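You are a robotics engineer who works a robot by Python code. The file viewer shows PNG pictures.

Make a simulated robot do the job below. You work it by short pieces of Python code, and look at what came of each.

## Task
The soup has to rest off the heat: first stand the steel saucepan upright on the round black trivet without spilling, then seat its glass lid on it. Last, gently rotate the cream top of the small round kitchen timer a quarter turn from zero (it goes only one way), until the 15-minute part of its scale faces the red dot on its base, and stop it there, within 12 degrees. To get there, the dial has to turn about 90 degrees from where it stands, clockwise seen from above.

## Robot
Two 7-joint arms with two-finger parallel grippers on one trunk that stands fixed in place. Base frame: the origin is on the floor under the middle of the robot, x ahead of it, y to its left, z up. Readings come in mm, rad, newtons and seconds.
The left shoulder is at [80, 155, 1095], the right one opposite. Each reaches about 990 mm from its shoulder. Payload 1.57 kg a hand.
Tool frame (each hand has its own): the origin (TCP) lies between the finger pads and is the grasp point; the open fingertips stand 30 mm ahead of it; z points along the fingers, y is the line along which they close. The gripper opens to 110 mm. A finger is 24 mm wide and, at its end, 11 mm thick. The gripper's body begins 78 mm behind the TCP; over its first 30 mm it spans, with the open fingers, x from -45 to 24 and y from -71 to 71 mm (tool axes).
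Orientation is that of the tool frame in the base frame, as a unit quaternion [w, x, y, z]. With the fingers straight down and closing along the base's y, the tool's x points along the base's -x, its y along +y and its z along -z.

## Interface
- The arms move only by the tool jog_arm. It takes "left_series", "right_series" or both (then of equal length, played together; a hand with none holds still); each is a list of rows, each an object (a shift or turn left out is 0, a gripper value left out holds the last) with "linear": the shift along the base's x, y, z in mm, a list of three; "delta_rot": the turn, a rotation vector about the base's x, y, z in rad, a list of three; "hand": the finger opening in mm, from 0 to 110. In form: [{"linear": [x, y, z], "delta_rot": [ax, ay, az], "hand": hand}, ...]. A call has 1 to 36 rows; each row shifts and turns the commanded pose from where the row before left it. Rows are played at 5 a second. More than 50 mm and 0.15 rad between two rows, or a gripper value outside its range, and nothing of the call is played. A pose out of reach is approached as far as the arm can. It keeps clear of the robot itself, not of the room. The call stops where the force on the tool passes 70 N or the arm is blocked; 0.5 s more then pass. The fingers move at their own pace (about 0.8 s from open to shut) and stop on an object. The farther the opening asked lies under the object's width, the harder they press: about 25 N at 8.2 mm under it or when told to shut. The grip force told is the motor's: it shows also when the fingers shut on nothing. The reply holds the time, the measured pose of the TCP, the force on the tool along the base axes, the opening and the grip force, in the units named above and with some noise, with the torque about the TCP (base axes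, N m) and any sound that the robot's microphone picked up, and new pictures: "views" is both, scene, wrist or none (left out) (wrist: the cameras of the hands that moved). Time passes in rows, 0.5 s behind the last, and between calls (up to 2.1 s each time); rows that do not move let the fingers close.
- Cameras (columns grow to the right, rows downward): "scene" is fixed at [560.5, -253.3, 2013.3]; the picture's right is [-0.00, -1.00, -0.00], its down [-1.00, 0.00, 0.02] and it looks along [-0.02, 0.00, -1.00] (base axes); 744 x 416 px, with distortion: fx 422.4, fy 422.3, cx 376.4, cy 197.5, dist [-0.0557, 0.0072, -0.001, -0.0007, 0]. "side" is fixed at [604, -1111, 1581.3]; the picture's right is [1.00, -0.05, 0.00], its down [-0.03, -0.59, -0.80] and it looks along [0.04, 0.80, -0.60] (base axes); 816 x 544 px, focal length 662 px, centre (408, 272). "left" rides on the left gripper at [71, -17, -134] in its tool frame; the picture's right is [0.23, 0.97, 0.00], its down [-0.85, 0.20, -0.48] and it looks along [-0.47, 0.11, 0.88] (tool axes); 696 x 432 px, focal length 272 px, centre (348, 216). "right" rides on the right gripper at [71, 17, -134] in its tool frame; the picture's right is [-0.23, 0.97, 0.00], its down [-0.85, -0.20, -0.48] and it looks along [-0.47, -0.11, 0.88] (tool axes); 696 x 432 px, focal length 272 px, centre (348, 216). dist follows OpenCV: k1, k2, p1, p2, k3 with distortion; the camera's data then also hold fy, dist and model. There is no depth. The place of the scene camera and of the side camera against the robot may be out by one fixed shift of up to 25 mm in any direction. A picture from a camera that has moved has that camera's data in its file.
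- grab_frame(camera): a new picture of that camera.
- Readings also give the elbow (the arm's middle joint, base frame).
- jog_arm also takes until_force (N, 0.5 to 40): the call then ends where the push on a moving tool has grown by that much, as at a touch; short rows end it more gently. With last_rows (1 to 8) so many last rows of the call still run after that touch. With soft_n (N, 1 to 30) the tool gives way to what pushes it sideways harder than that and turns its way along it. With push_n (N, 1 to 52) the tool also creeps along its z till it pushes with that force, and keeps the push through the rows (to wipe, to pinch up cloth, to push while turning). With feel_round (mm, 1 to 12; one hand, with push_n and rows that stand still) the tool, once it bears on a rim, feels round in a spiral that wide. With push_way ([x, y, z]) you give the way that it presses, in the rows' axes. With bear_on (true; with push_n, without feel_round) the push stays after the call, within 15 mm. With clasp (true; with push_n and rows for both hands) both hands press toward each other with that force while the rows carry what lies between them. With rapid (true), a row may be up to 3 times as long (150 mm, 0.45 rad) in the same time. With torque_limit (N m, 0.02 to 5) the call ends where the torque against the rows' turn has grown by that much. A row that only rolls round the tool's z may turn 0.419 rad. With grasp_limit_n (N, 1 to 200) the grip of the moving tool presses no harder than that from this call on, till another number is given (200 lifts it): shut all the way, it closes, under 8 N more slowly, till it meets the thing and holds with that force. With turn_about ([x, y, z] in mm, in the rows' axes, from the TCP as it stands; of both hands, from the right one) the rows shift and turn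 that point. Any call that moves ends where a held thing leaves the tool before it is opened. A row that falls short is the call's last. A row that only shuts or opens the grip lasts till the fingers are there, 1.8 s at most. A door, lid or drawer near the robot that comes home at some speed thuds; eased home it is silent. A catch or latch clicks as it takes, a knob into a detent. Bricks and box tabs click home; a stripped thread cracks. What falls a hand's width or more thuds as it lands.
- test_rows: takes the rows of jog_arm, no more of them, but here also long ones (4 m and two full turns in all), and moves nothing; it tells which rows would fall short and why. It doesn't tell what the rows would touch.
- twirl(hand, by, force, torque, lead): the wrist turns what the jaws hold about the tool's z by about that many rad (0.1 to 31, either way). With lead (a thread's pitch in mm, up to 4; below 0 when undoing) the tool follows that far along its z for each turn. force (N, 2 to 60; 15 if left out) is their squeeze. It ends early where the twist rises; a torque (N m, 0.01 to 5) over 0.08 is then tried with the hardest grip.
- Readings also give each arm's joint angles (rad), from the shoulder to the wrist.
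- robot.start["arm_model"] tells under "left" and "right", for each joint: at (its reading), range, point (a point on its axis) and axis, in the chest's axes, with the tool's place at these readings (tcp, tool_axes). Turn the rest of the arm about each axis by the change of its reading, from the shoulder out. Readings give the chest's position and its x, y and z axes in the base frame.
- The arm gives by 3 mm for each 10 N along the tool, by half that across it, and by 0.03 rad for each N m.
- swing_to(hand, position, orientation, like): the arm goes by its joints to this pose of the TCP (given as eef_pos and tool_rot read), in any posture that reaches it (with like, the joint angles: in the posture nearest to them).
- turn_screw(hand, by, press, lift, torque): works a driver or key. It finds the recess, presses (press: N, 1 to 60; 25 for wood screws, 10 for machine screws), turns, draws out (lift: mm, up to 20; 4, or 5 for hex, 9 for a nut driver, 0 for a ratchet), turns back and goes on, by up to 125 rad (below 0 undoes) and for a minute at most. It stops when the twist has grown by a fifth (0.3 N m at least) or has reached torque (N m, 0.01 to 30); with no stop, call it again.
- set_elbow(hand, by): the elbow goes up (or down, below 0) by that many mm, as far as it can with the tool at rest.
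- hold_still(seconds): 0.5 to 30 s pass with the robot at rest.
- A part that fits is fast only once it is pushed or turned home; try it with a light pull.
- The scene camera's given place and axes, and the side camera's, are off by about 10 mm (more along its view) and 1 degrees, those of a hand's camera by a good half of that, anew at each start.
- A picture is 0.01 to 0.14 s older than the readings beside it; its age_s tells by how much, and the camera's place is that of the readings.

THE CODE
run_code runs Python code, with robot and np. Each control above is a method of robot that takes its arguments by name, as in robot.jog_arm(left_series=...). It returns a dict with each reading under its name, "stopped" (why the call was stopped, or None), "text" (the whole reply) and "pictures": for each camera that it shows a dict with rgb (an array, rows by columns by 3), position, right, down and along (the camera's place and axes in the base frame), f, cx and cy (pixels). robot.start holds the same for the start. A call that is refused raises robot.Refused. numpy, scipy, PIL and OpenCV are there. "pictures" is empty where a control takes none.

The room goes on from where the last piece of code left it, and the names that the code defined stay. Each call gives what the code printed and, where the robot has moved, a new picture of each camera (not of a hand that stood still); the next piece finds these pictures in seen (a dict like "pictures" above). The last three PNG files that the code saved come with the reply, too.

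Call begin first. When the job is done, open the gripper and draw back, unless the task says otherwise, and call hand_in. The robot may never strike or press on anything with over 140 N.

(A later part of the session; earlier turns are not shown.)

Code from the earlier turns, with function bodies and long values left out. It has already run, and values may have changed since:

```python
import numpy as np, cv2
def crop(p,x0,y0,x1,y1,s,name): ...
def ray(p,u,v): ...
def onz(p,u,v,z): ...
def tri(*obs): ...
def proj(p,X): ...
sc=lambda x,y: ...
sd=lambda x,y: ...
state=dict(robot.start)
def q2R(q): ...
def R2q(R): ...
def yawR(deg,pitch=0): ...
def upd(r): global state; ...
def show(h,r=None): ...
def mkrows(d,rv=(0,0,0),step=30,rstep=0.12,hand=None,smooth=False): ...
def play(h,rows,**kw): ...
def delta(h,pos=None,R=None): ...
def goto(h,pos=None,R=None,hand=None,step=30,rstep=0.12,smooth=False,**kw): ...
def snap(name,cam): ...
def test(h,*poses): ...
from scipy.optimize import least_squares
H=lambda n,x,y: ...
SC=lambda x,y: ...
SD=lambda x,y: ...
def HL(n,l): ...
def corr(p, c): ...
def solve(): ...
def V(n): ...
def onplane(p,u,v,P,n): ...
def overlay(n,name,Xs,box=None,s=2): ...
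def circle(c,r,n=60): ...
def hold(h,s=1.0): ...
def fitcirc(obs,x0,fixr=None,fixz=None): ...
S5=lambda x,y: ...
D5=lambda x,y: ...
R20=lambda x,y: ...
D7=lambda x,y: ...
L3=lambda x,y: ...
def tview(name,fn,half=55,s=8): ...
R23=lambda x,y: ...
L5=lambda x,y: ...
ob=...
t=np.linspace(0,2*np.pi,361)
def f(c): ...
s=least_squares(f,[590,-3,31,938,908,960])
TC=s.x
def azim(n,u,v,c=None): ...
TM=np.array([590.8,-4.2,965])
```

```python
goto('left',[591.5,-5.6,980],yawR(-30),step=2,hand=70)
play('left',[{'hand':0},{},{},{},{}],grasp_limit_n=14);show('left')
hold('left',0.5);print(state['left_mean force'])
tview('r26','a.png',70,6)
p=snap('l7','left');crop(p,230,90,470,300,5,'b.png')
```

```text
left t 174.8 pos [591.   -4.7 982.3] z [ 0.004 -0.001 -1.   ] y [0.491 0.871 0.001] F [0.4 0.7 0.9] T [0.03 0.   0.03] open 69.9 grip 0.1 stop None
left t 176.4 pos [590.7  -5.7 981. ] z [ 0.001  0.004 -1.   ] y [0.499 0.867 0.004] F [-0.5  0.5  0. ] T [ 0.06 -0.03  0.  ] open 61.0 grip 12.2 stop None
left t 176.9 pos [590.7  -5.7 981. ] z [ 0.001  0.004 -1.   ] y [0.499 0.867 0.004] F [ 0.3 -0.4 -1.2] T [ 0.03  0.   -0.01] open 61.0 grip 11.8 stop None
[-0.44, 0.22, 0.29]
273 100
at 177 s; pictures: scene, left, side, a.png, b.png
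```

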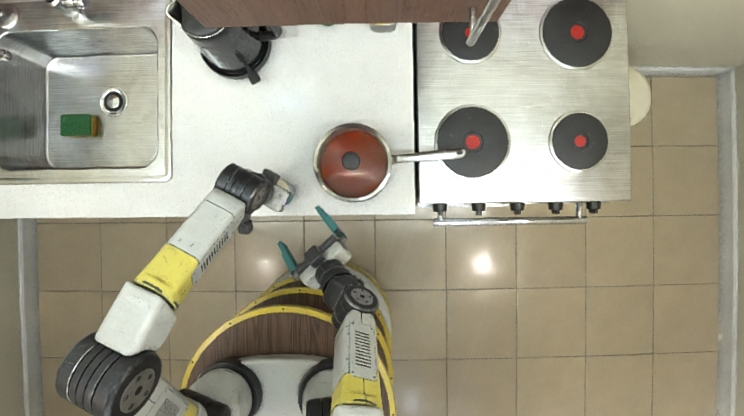

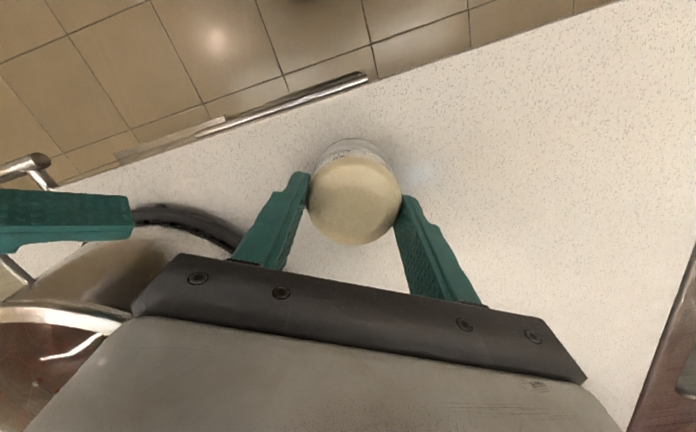

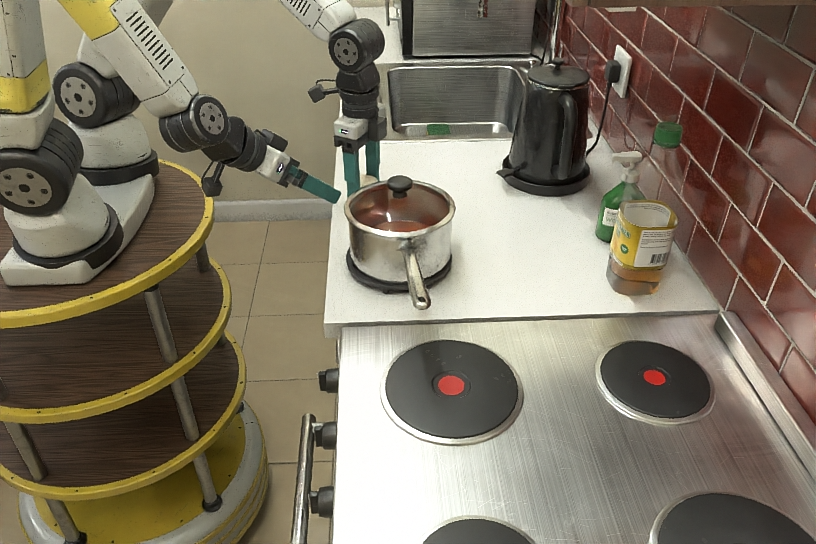

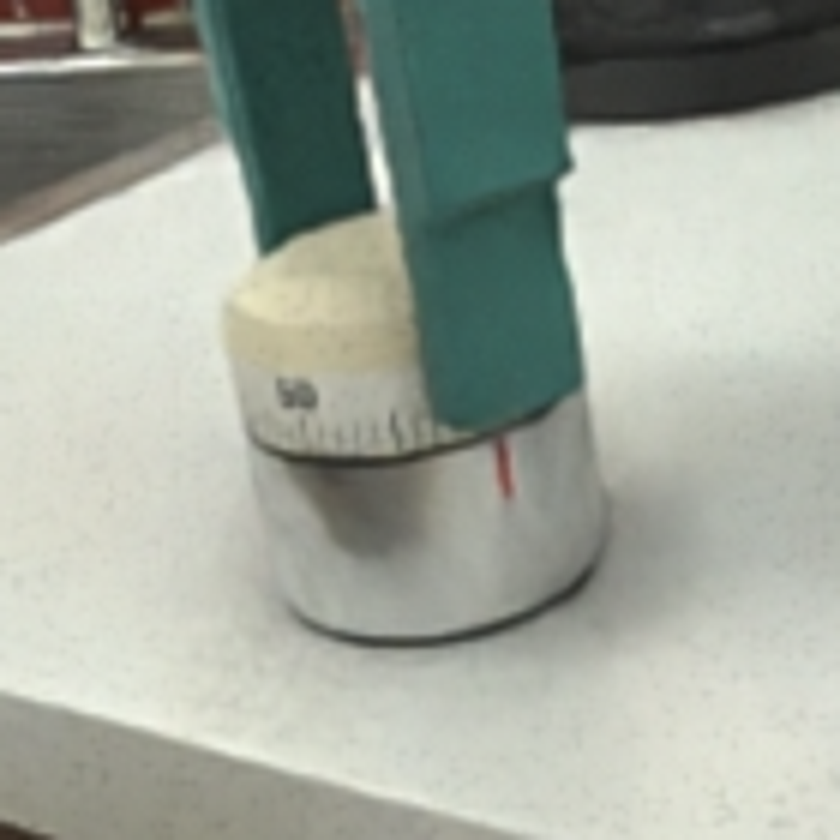

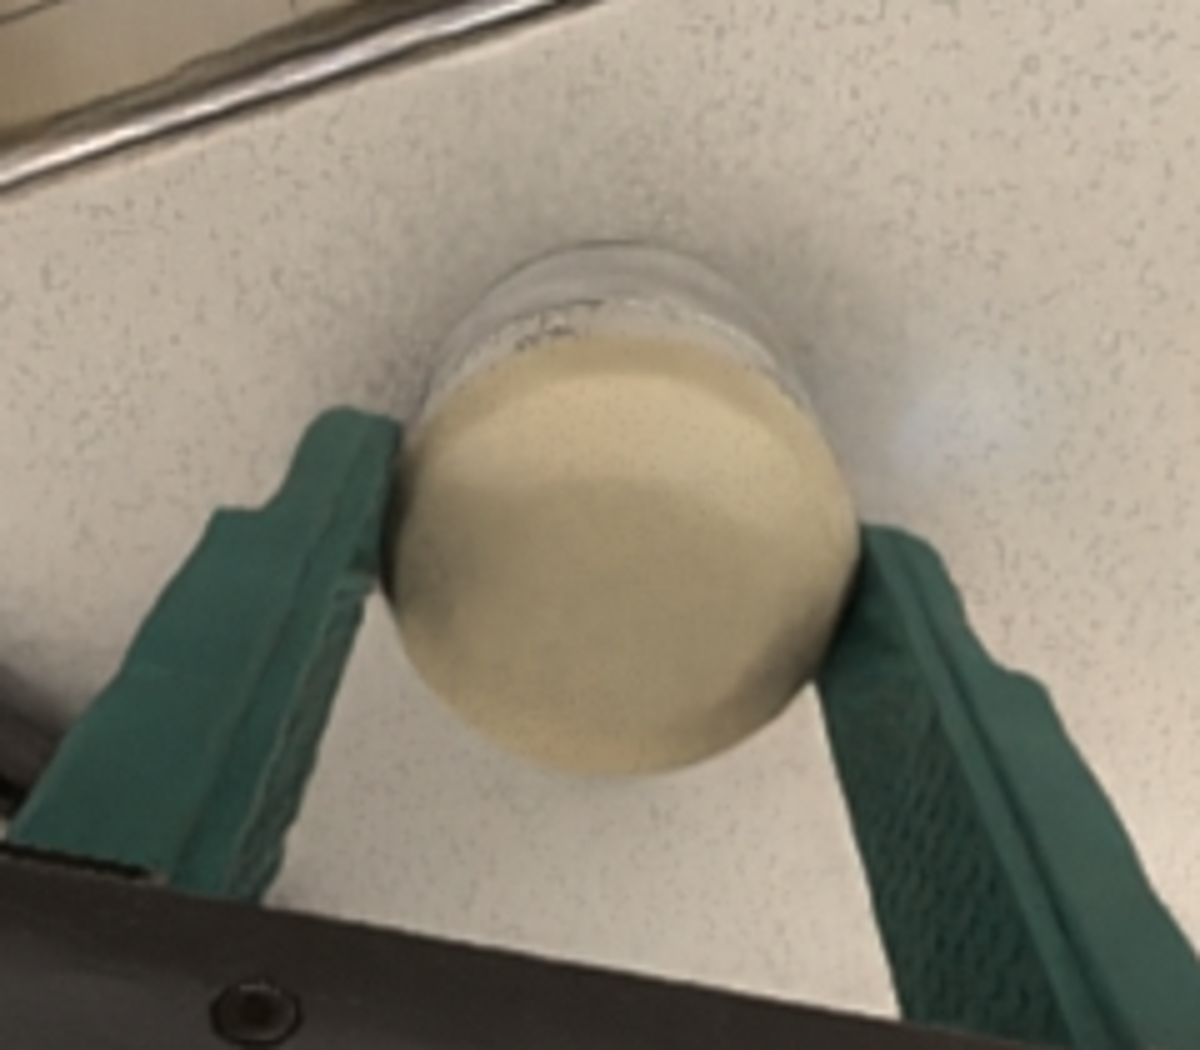

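```python
def yawof(h):
    y=q2R(state[h+'_tool_rot']).apply([0,1,0]);return np.degrees(np.arctan2(-y[0],y[1]))
Y0=yawof('left');print(Y0)
rows=[{},{},{},{}]+mkrows([0,0,0],[0,0,-np.radians(25)],rstep=0.05)+[{},{}]
r=play('left',rows,push_n=5,torque_limit=0.4);show('left');print(yawof('left')-Y0);print(r['text'][-700:])
tview('r27','a.png',70,6)
```

```text
-29.907243808475716
left t 180.2 pos [590.6  -5.9 980.9] z [ 0.004  0.003 -1.   ] y [0.819 0.573 0.004] F [-1.1 -1.1  6.5] T [-0.02  0.    0.01] open 61.0 grip 12.5 stop None
-25.118888041573154
rque: [-0.02, 0.0, 0.01]
left_opening: 61.0
left_finger_force: 12.5
left_joint angles: [-0.225, 0.595, 0.159, 1.702, -0.304, 0.923, -0.408]
left_elbow: [324.8, 141.4, 1404.9]
right_eef_pos: [489.7, -84.8, 1016.7]
right_tool_rot: [0.382, -0.329, 0.851, 0.149]
right_ft_force: [-0.2, -0.5, -0.3]
right_mean force: [0.06, -0.24, -0.08]
right_ft_torque: [0.0, -0.01, 0.02]
right_opening: 109.9
right_finger_force: 0.0
right_joint angles: [-0.072, 0.12, -0.216, 2.56, 1.805, 0.524, -2.609]
right_elbow: [165.6, -216.1, 1475.6]
left joints allow a turn about the tool's z of: [3.142, -4.189]
chest position: [83.0, -0.7, 1094.4]
chest axes: [[1.0, 0.0, -0.0027], [0.0, 1.0, 0.0004], [0.0027, -0.0004, 1.0]]
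273 100
at 180 s; pictures: scene, left, side, a.png
```

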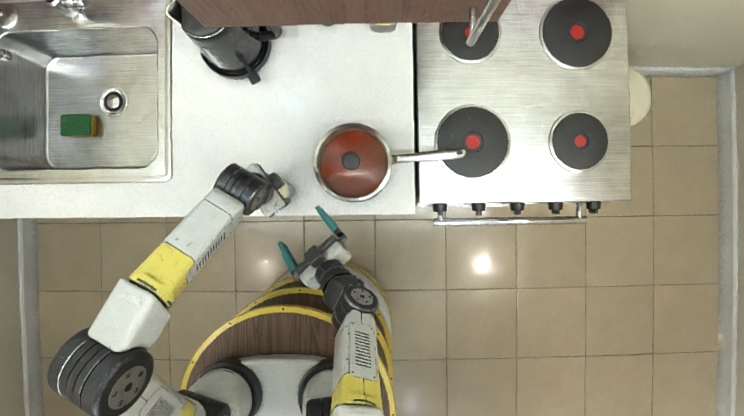

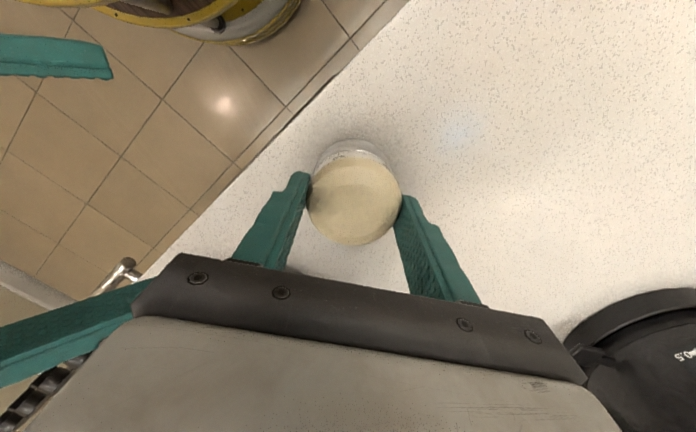

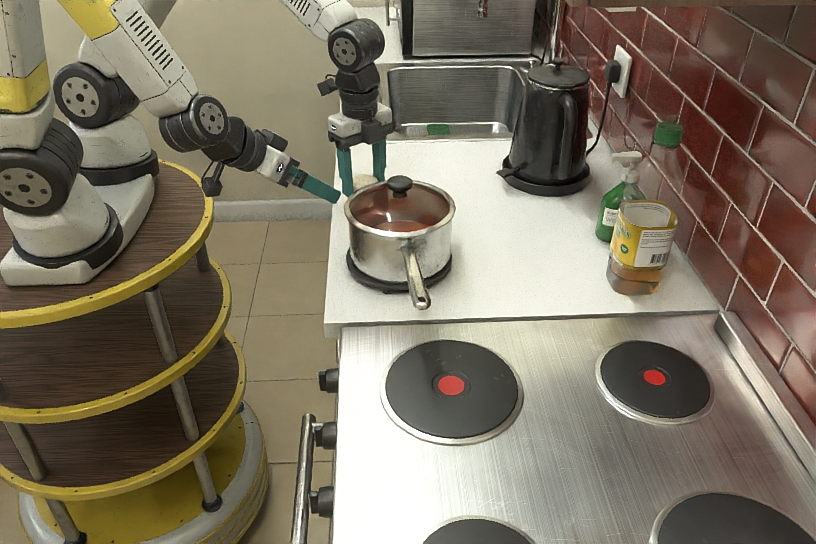

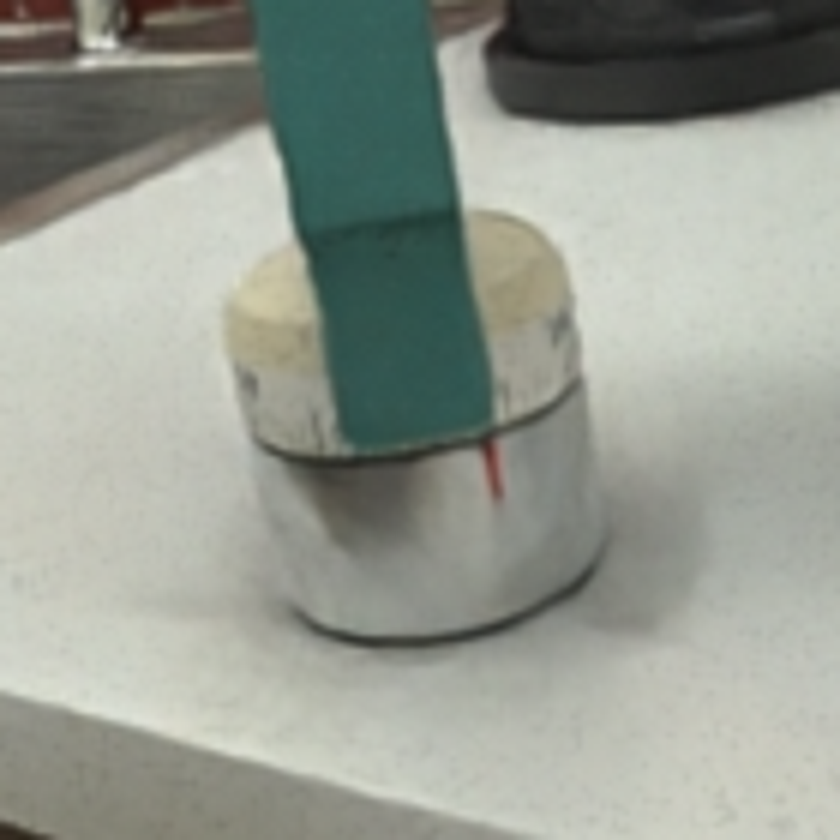

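```python
rows=[{},{},{},{}]+mkrows([0,0,0],[0,0,-np.radians(55)],rstep=0.06)+[{},{}]
r=play('left',rows,push_n=6,torque_limit=0.4);show('left');print(yawof('left')-Y0)
tview('r28','a.png',50,9)
T6=lambda n,x,y:(n,273+140-x/6,100+140-y/6)
print(azim(*T6('r26',505,470)),azim(*T6('r27',494,472)))
```

```text
left t 184.8 pos [590.6  -5.7 980.9] z [ 0.004 -0.002 -1.   ] y [ 0.942 -0.336  0.004] F [-1.  -0.9  5.3] T [-0.01  0.01  0.01] open 61.0 grip 12.3 stop None
-79.72359262127459
293 120
(-118.9, 938.5) (-122.7, 938.9)
at 185 s; pictures: scene, left, side, a.png
```

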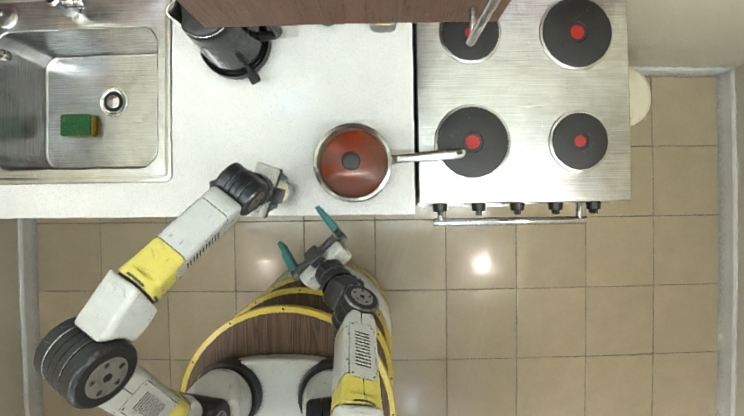

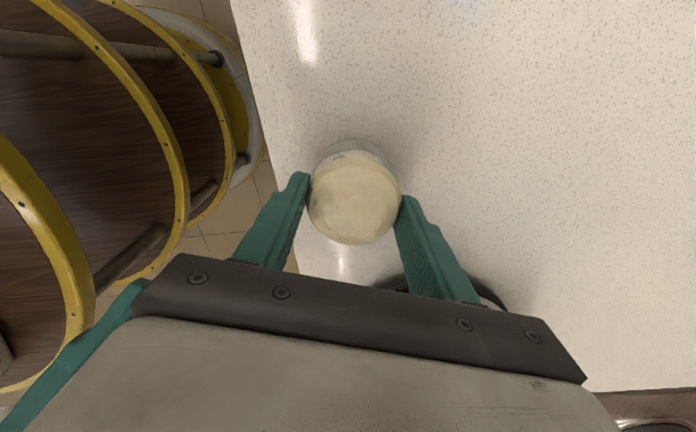

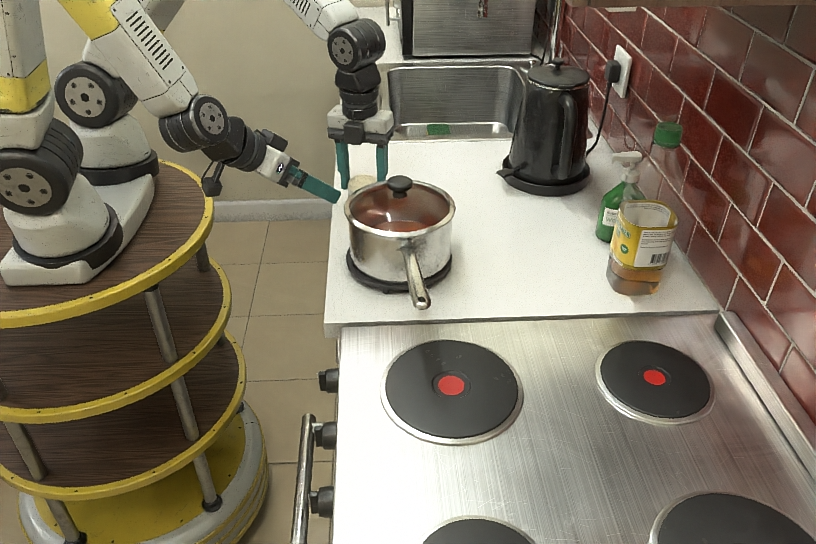

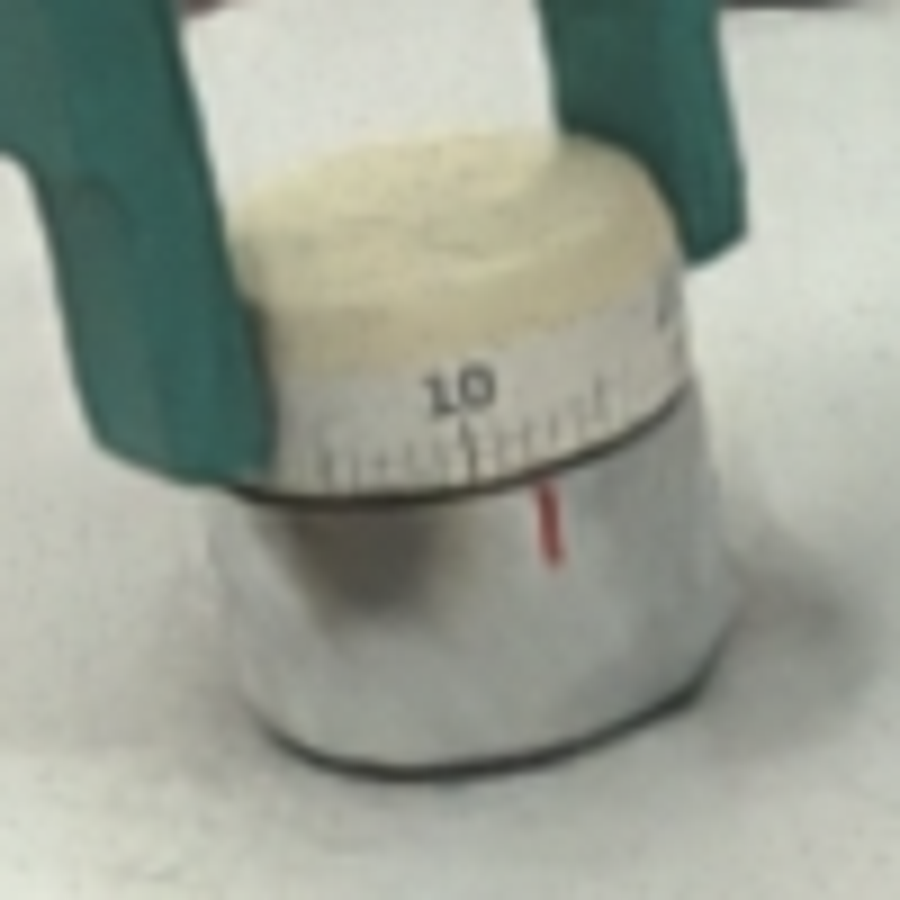

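```python
T9=lambda n,x,y:(n,293+100-x/9,120+100-y/9)
a10=azim(*T9('r28',470,455))[0];ar=azim(*T9('r28',547,505))[0];a15=azim(*T9('r28',603,408))[0];a5=azim(*T9('r28',330,475))[0]
print(a5,a10,a15,ar,'reading deg',60+ar-a10)
rem=90-(60+ar-a10)+0.5;print(rem);assert 8<rem<22
rows=[{},{},{},{}]+mkrows([0,0,0],[0,0,-np.radians(rem)],rstep=0.04)+[{},{}]
r=play('left',rows,push_n=6,torque_limit=0.4);show('left');print(yawof('left')-Y0)
tview('r29','a.png',50,9)
```

```text
-166.9 -138.1 -107.7 -124.5 reading deg 73.6
16.900000000000006
left t 187.8 pos [591.2  -5.7 980.9] z [ 0.005 -0.002 -1.   ] y [ 0.801 -0.599  0.005] F [1.  1.  6.6] T [-0.03  0.03  0.01] open 61.0 grip 12.2 stop None
-96.86043132403972
293 120
at 188 s; pictures: scene, left, side, a.png
```

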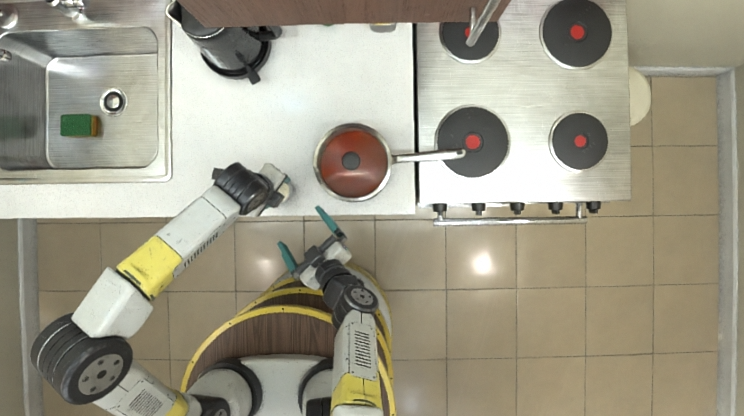

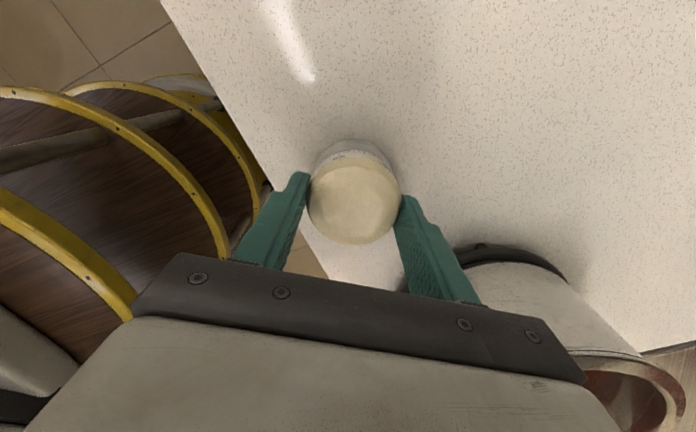

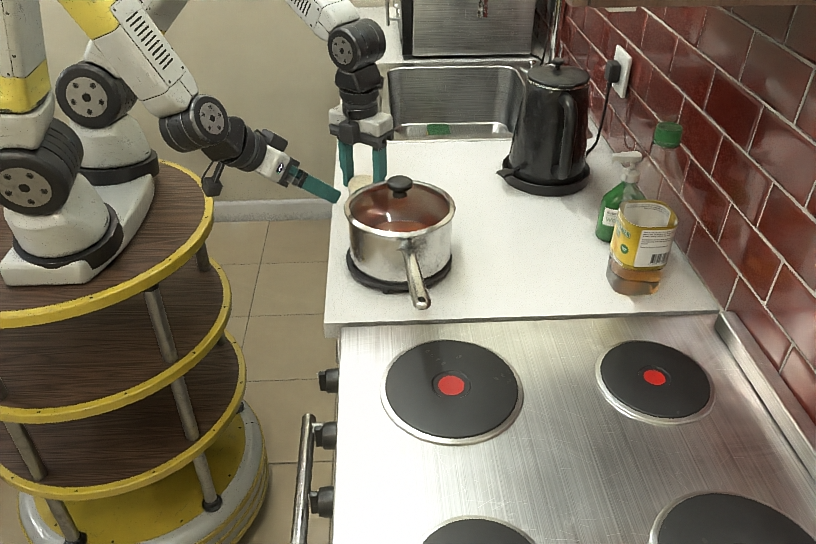

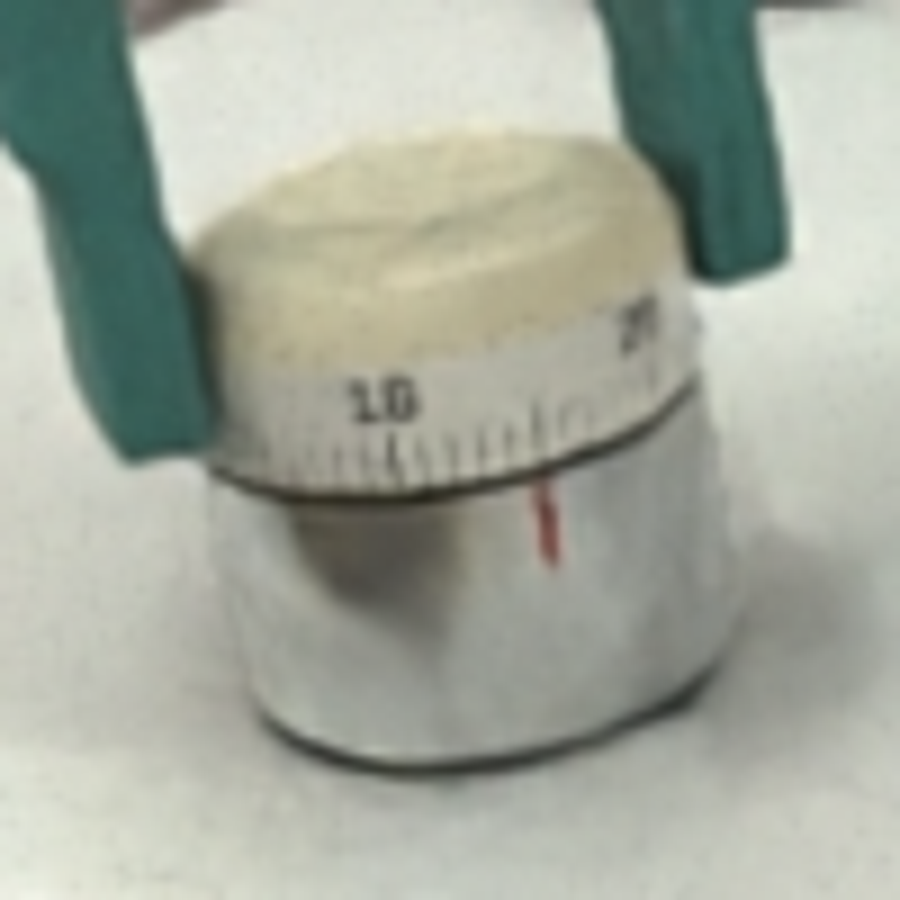

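```python
play('left',[{'linear':[0,0,1.2]},{},{}]);show('left')
play('left',[{'hand':64},{'hand':70},{'hand':85},{}]);show('left')
goto('left',[591,-5.7,1080],None,step=12)
goto('left',[500,130,1200],yawR(-40),hand=110)
hold('right',3)
tview('r30','a.png',50,9)
```

```text
left t 188.5 pos [590.8  -5.8 980.9] z [ 0.005 -0.002 -1.   ] y [ 0.801 -0.599  0.005] F [1.1 1.5 2.3] T [-0.01 -0.06 -0.01] open 61.0 grip 12.1 stop None
left t 190.1 pos [590.7  -4.  979.8] z [ 0.002  0.001 -1.   ] y [ 0.802 -0.597  0.001] F [ 0.2 -0.1  0.6] T [ 0.03  0.02 -0.01] open 85.4 grip 0.0 stop None
left t 192.3 pos [ 591.4   -5.9 1081.5] z [ 0.002  0.001 -1.   ] y [ 0.802 -0.597  0.001] F [ 0.2  0.4 -0.4] T [-0.03  0.04 -0.03] open 85.4 grip 0.0 stop None
left t 195.4 pos [ 498.5  130.6 1198.6] z [ 0.01  -0.002 -1.   ] y [0.646 0.763 0.005] F [-0.1  0.9  0.3] T [-0.02  0.02 -0.02] open 109.8 grip 0.0 stop None
right t 198.4 pos [ 489.7  -84.5 1016.7] z [ 0.553  0.502 -0.665] y [-0.674  0.739 -0.002] F [0.5 0.6 0.2] T [-0.01  0.   -0.03] open 109.9 grip 0.0 stop None
293 119
at 198 s; pictures: scene, left, side, a.png
```

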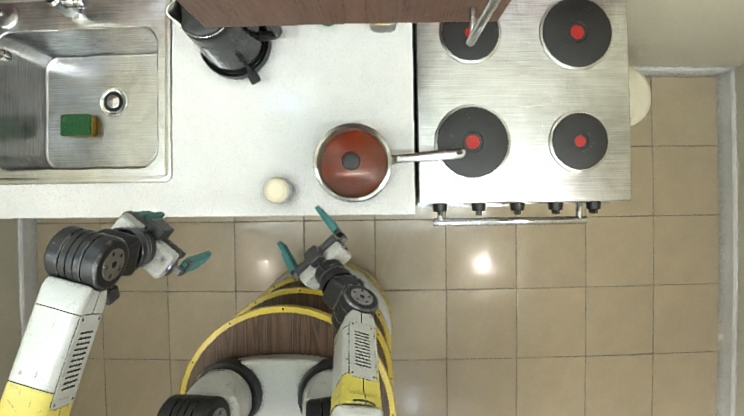

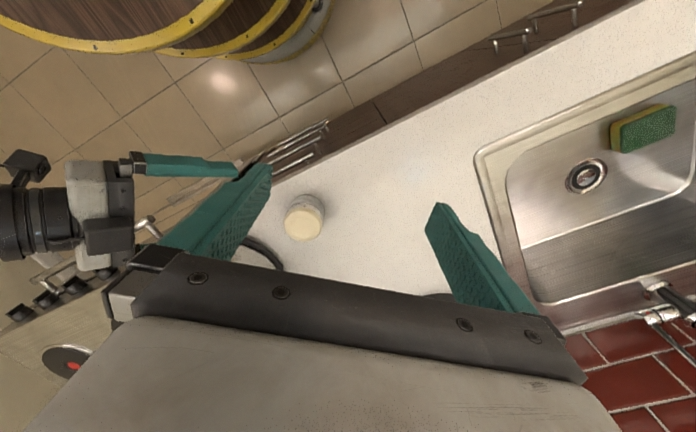

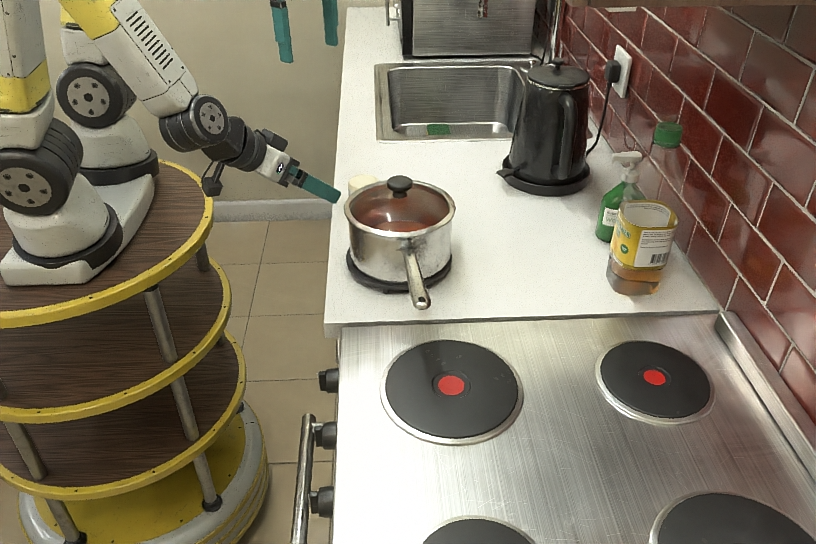

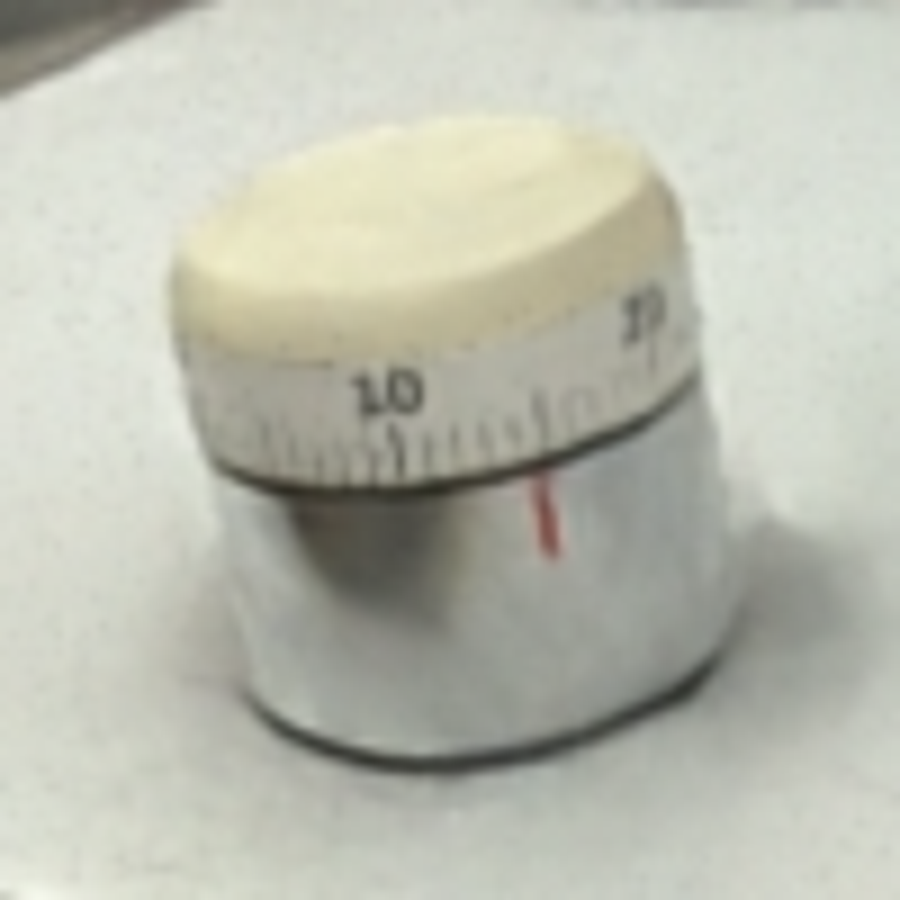

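```python
T9=lambda n,x,y:(n,293+100-x/9,119+100-y/9)
print('deg',60+azim(*T9('r30',544,500))[0]-azim(*T9('r30',399,455))[0])
goto('right',[465,-130,1110],yawR(25,45),step=30)
p=snap('r31','right');crop(p,0,0,696,432,2,'a.png')
goto('right',[440,-330,1220],yawR(0,5),step=40)
crop(snap('D9','side'),320,150,480,320,6,'b.png')
crop(snap('S9','scene'),250,100,480,220,5,'c.png')
```

```text
deg 86.9
right t 199.8 pos [ 465.  -127.8 1110.2] z [ 0.639  0.296 -0.71 ] y [-0.42   0.907  0.   ] F [-0.5 -0.4  0. ] T [-0.01  0.    0.  ] open 109.9 grip 0.0 stop None
right t 201.8 pos [ 438.5 -331.9 1221.4] z [ 0.088  0.004 -0.996] y [-0.006  1.     0.004] F [ 0.  -0.3 -0.3] T [-0.01 -0.01 -0.02] open 109.9 grip 0.1 stop None
at 202 s; pictures: scene, right, side, a.png, b.png, c.png
```

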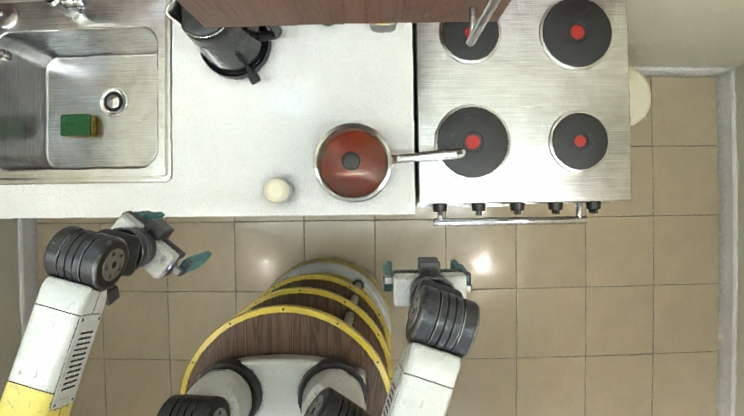

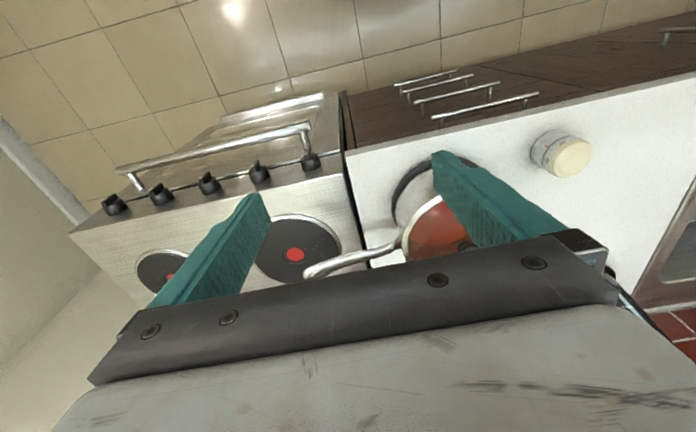

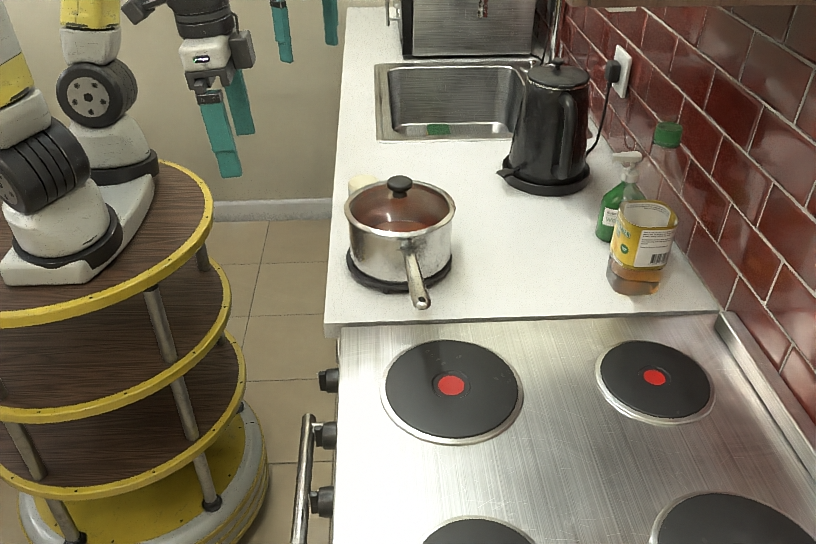

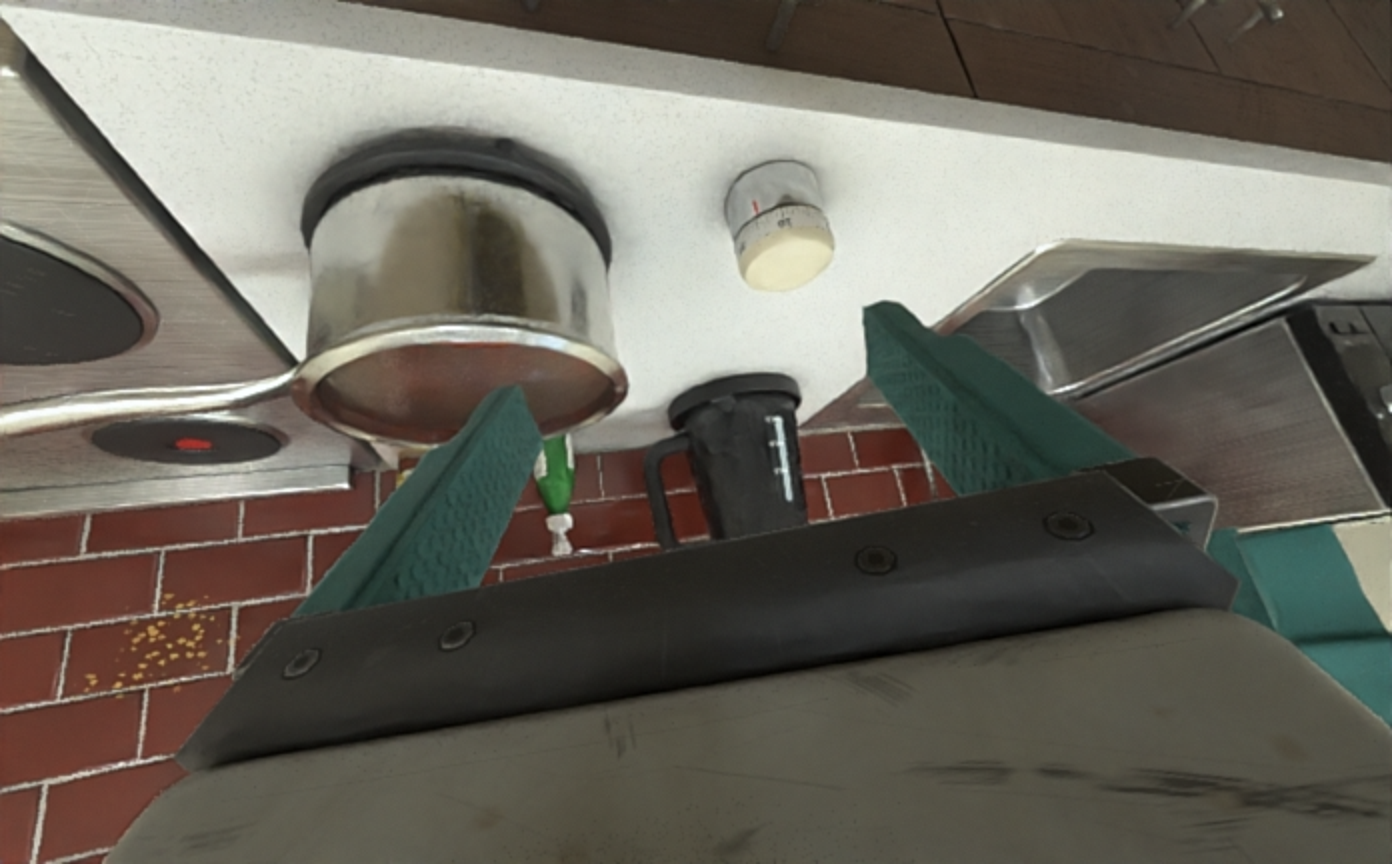

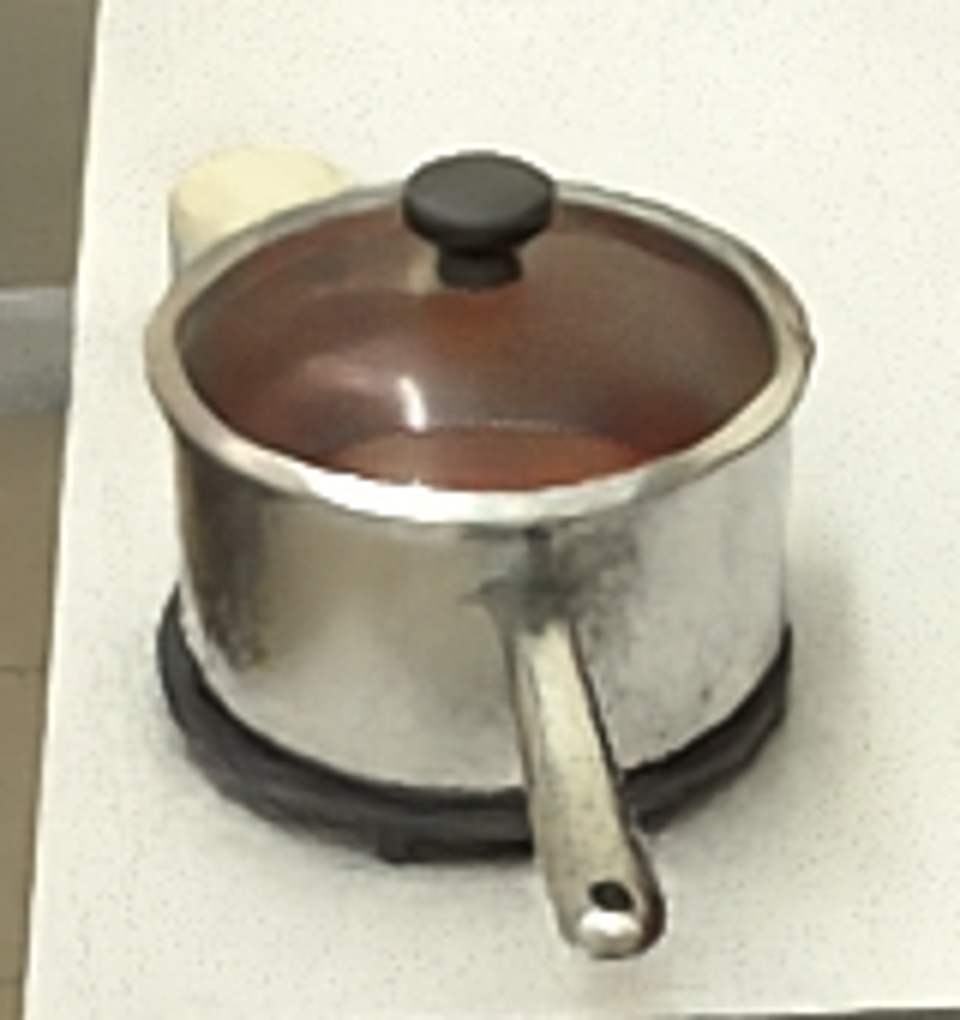

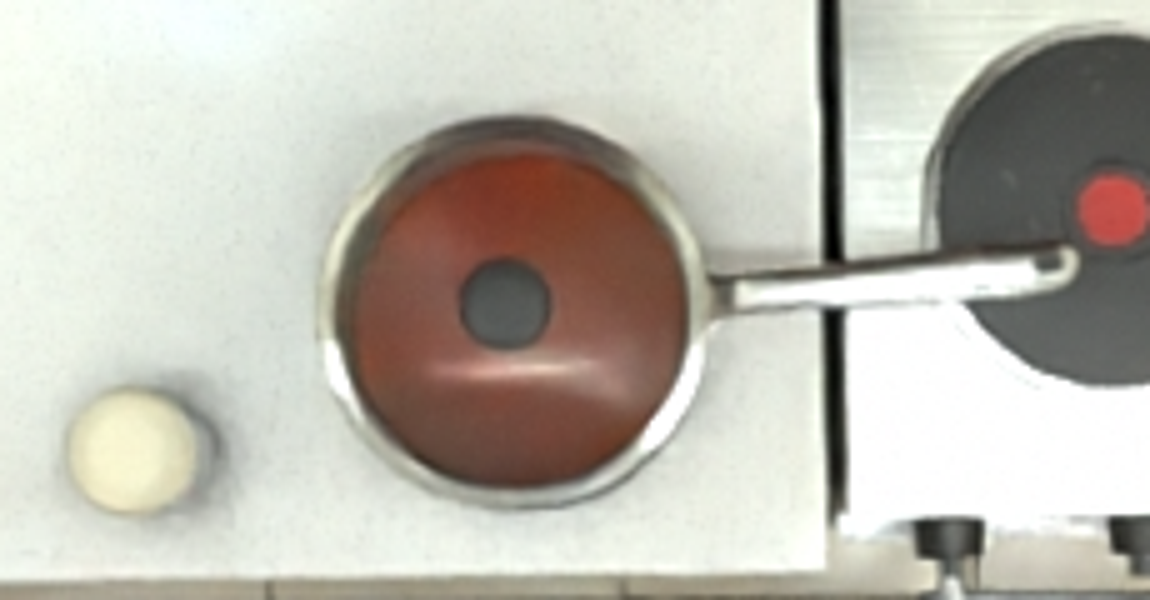

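Request:
hand_in()

```text
Handed in.
```

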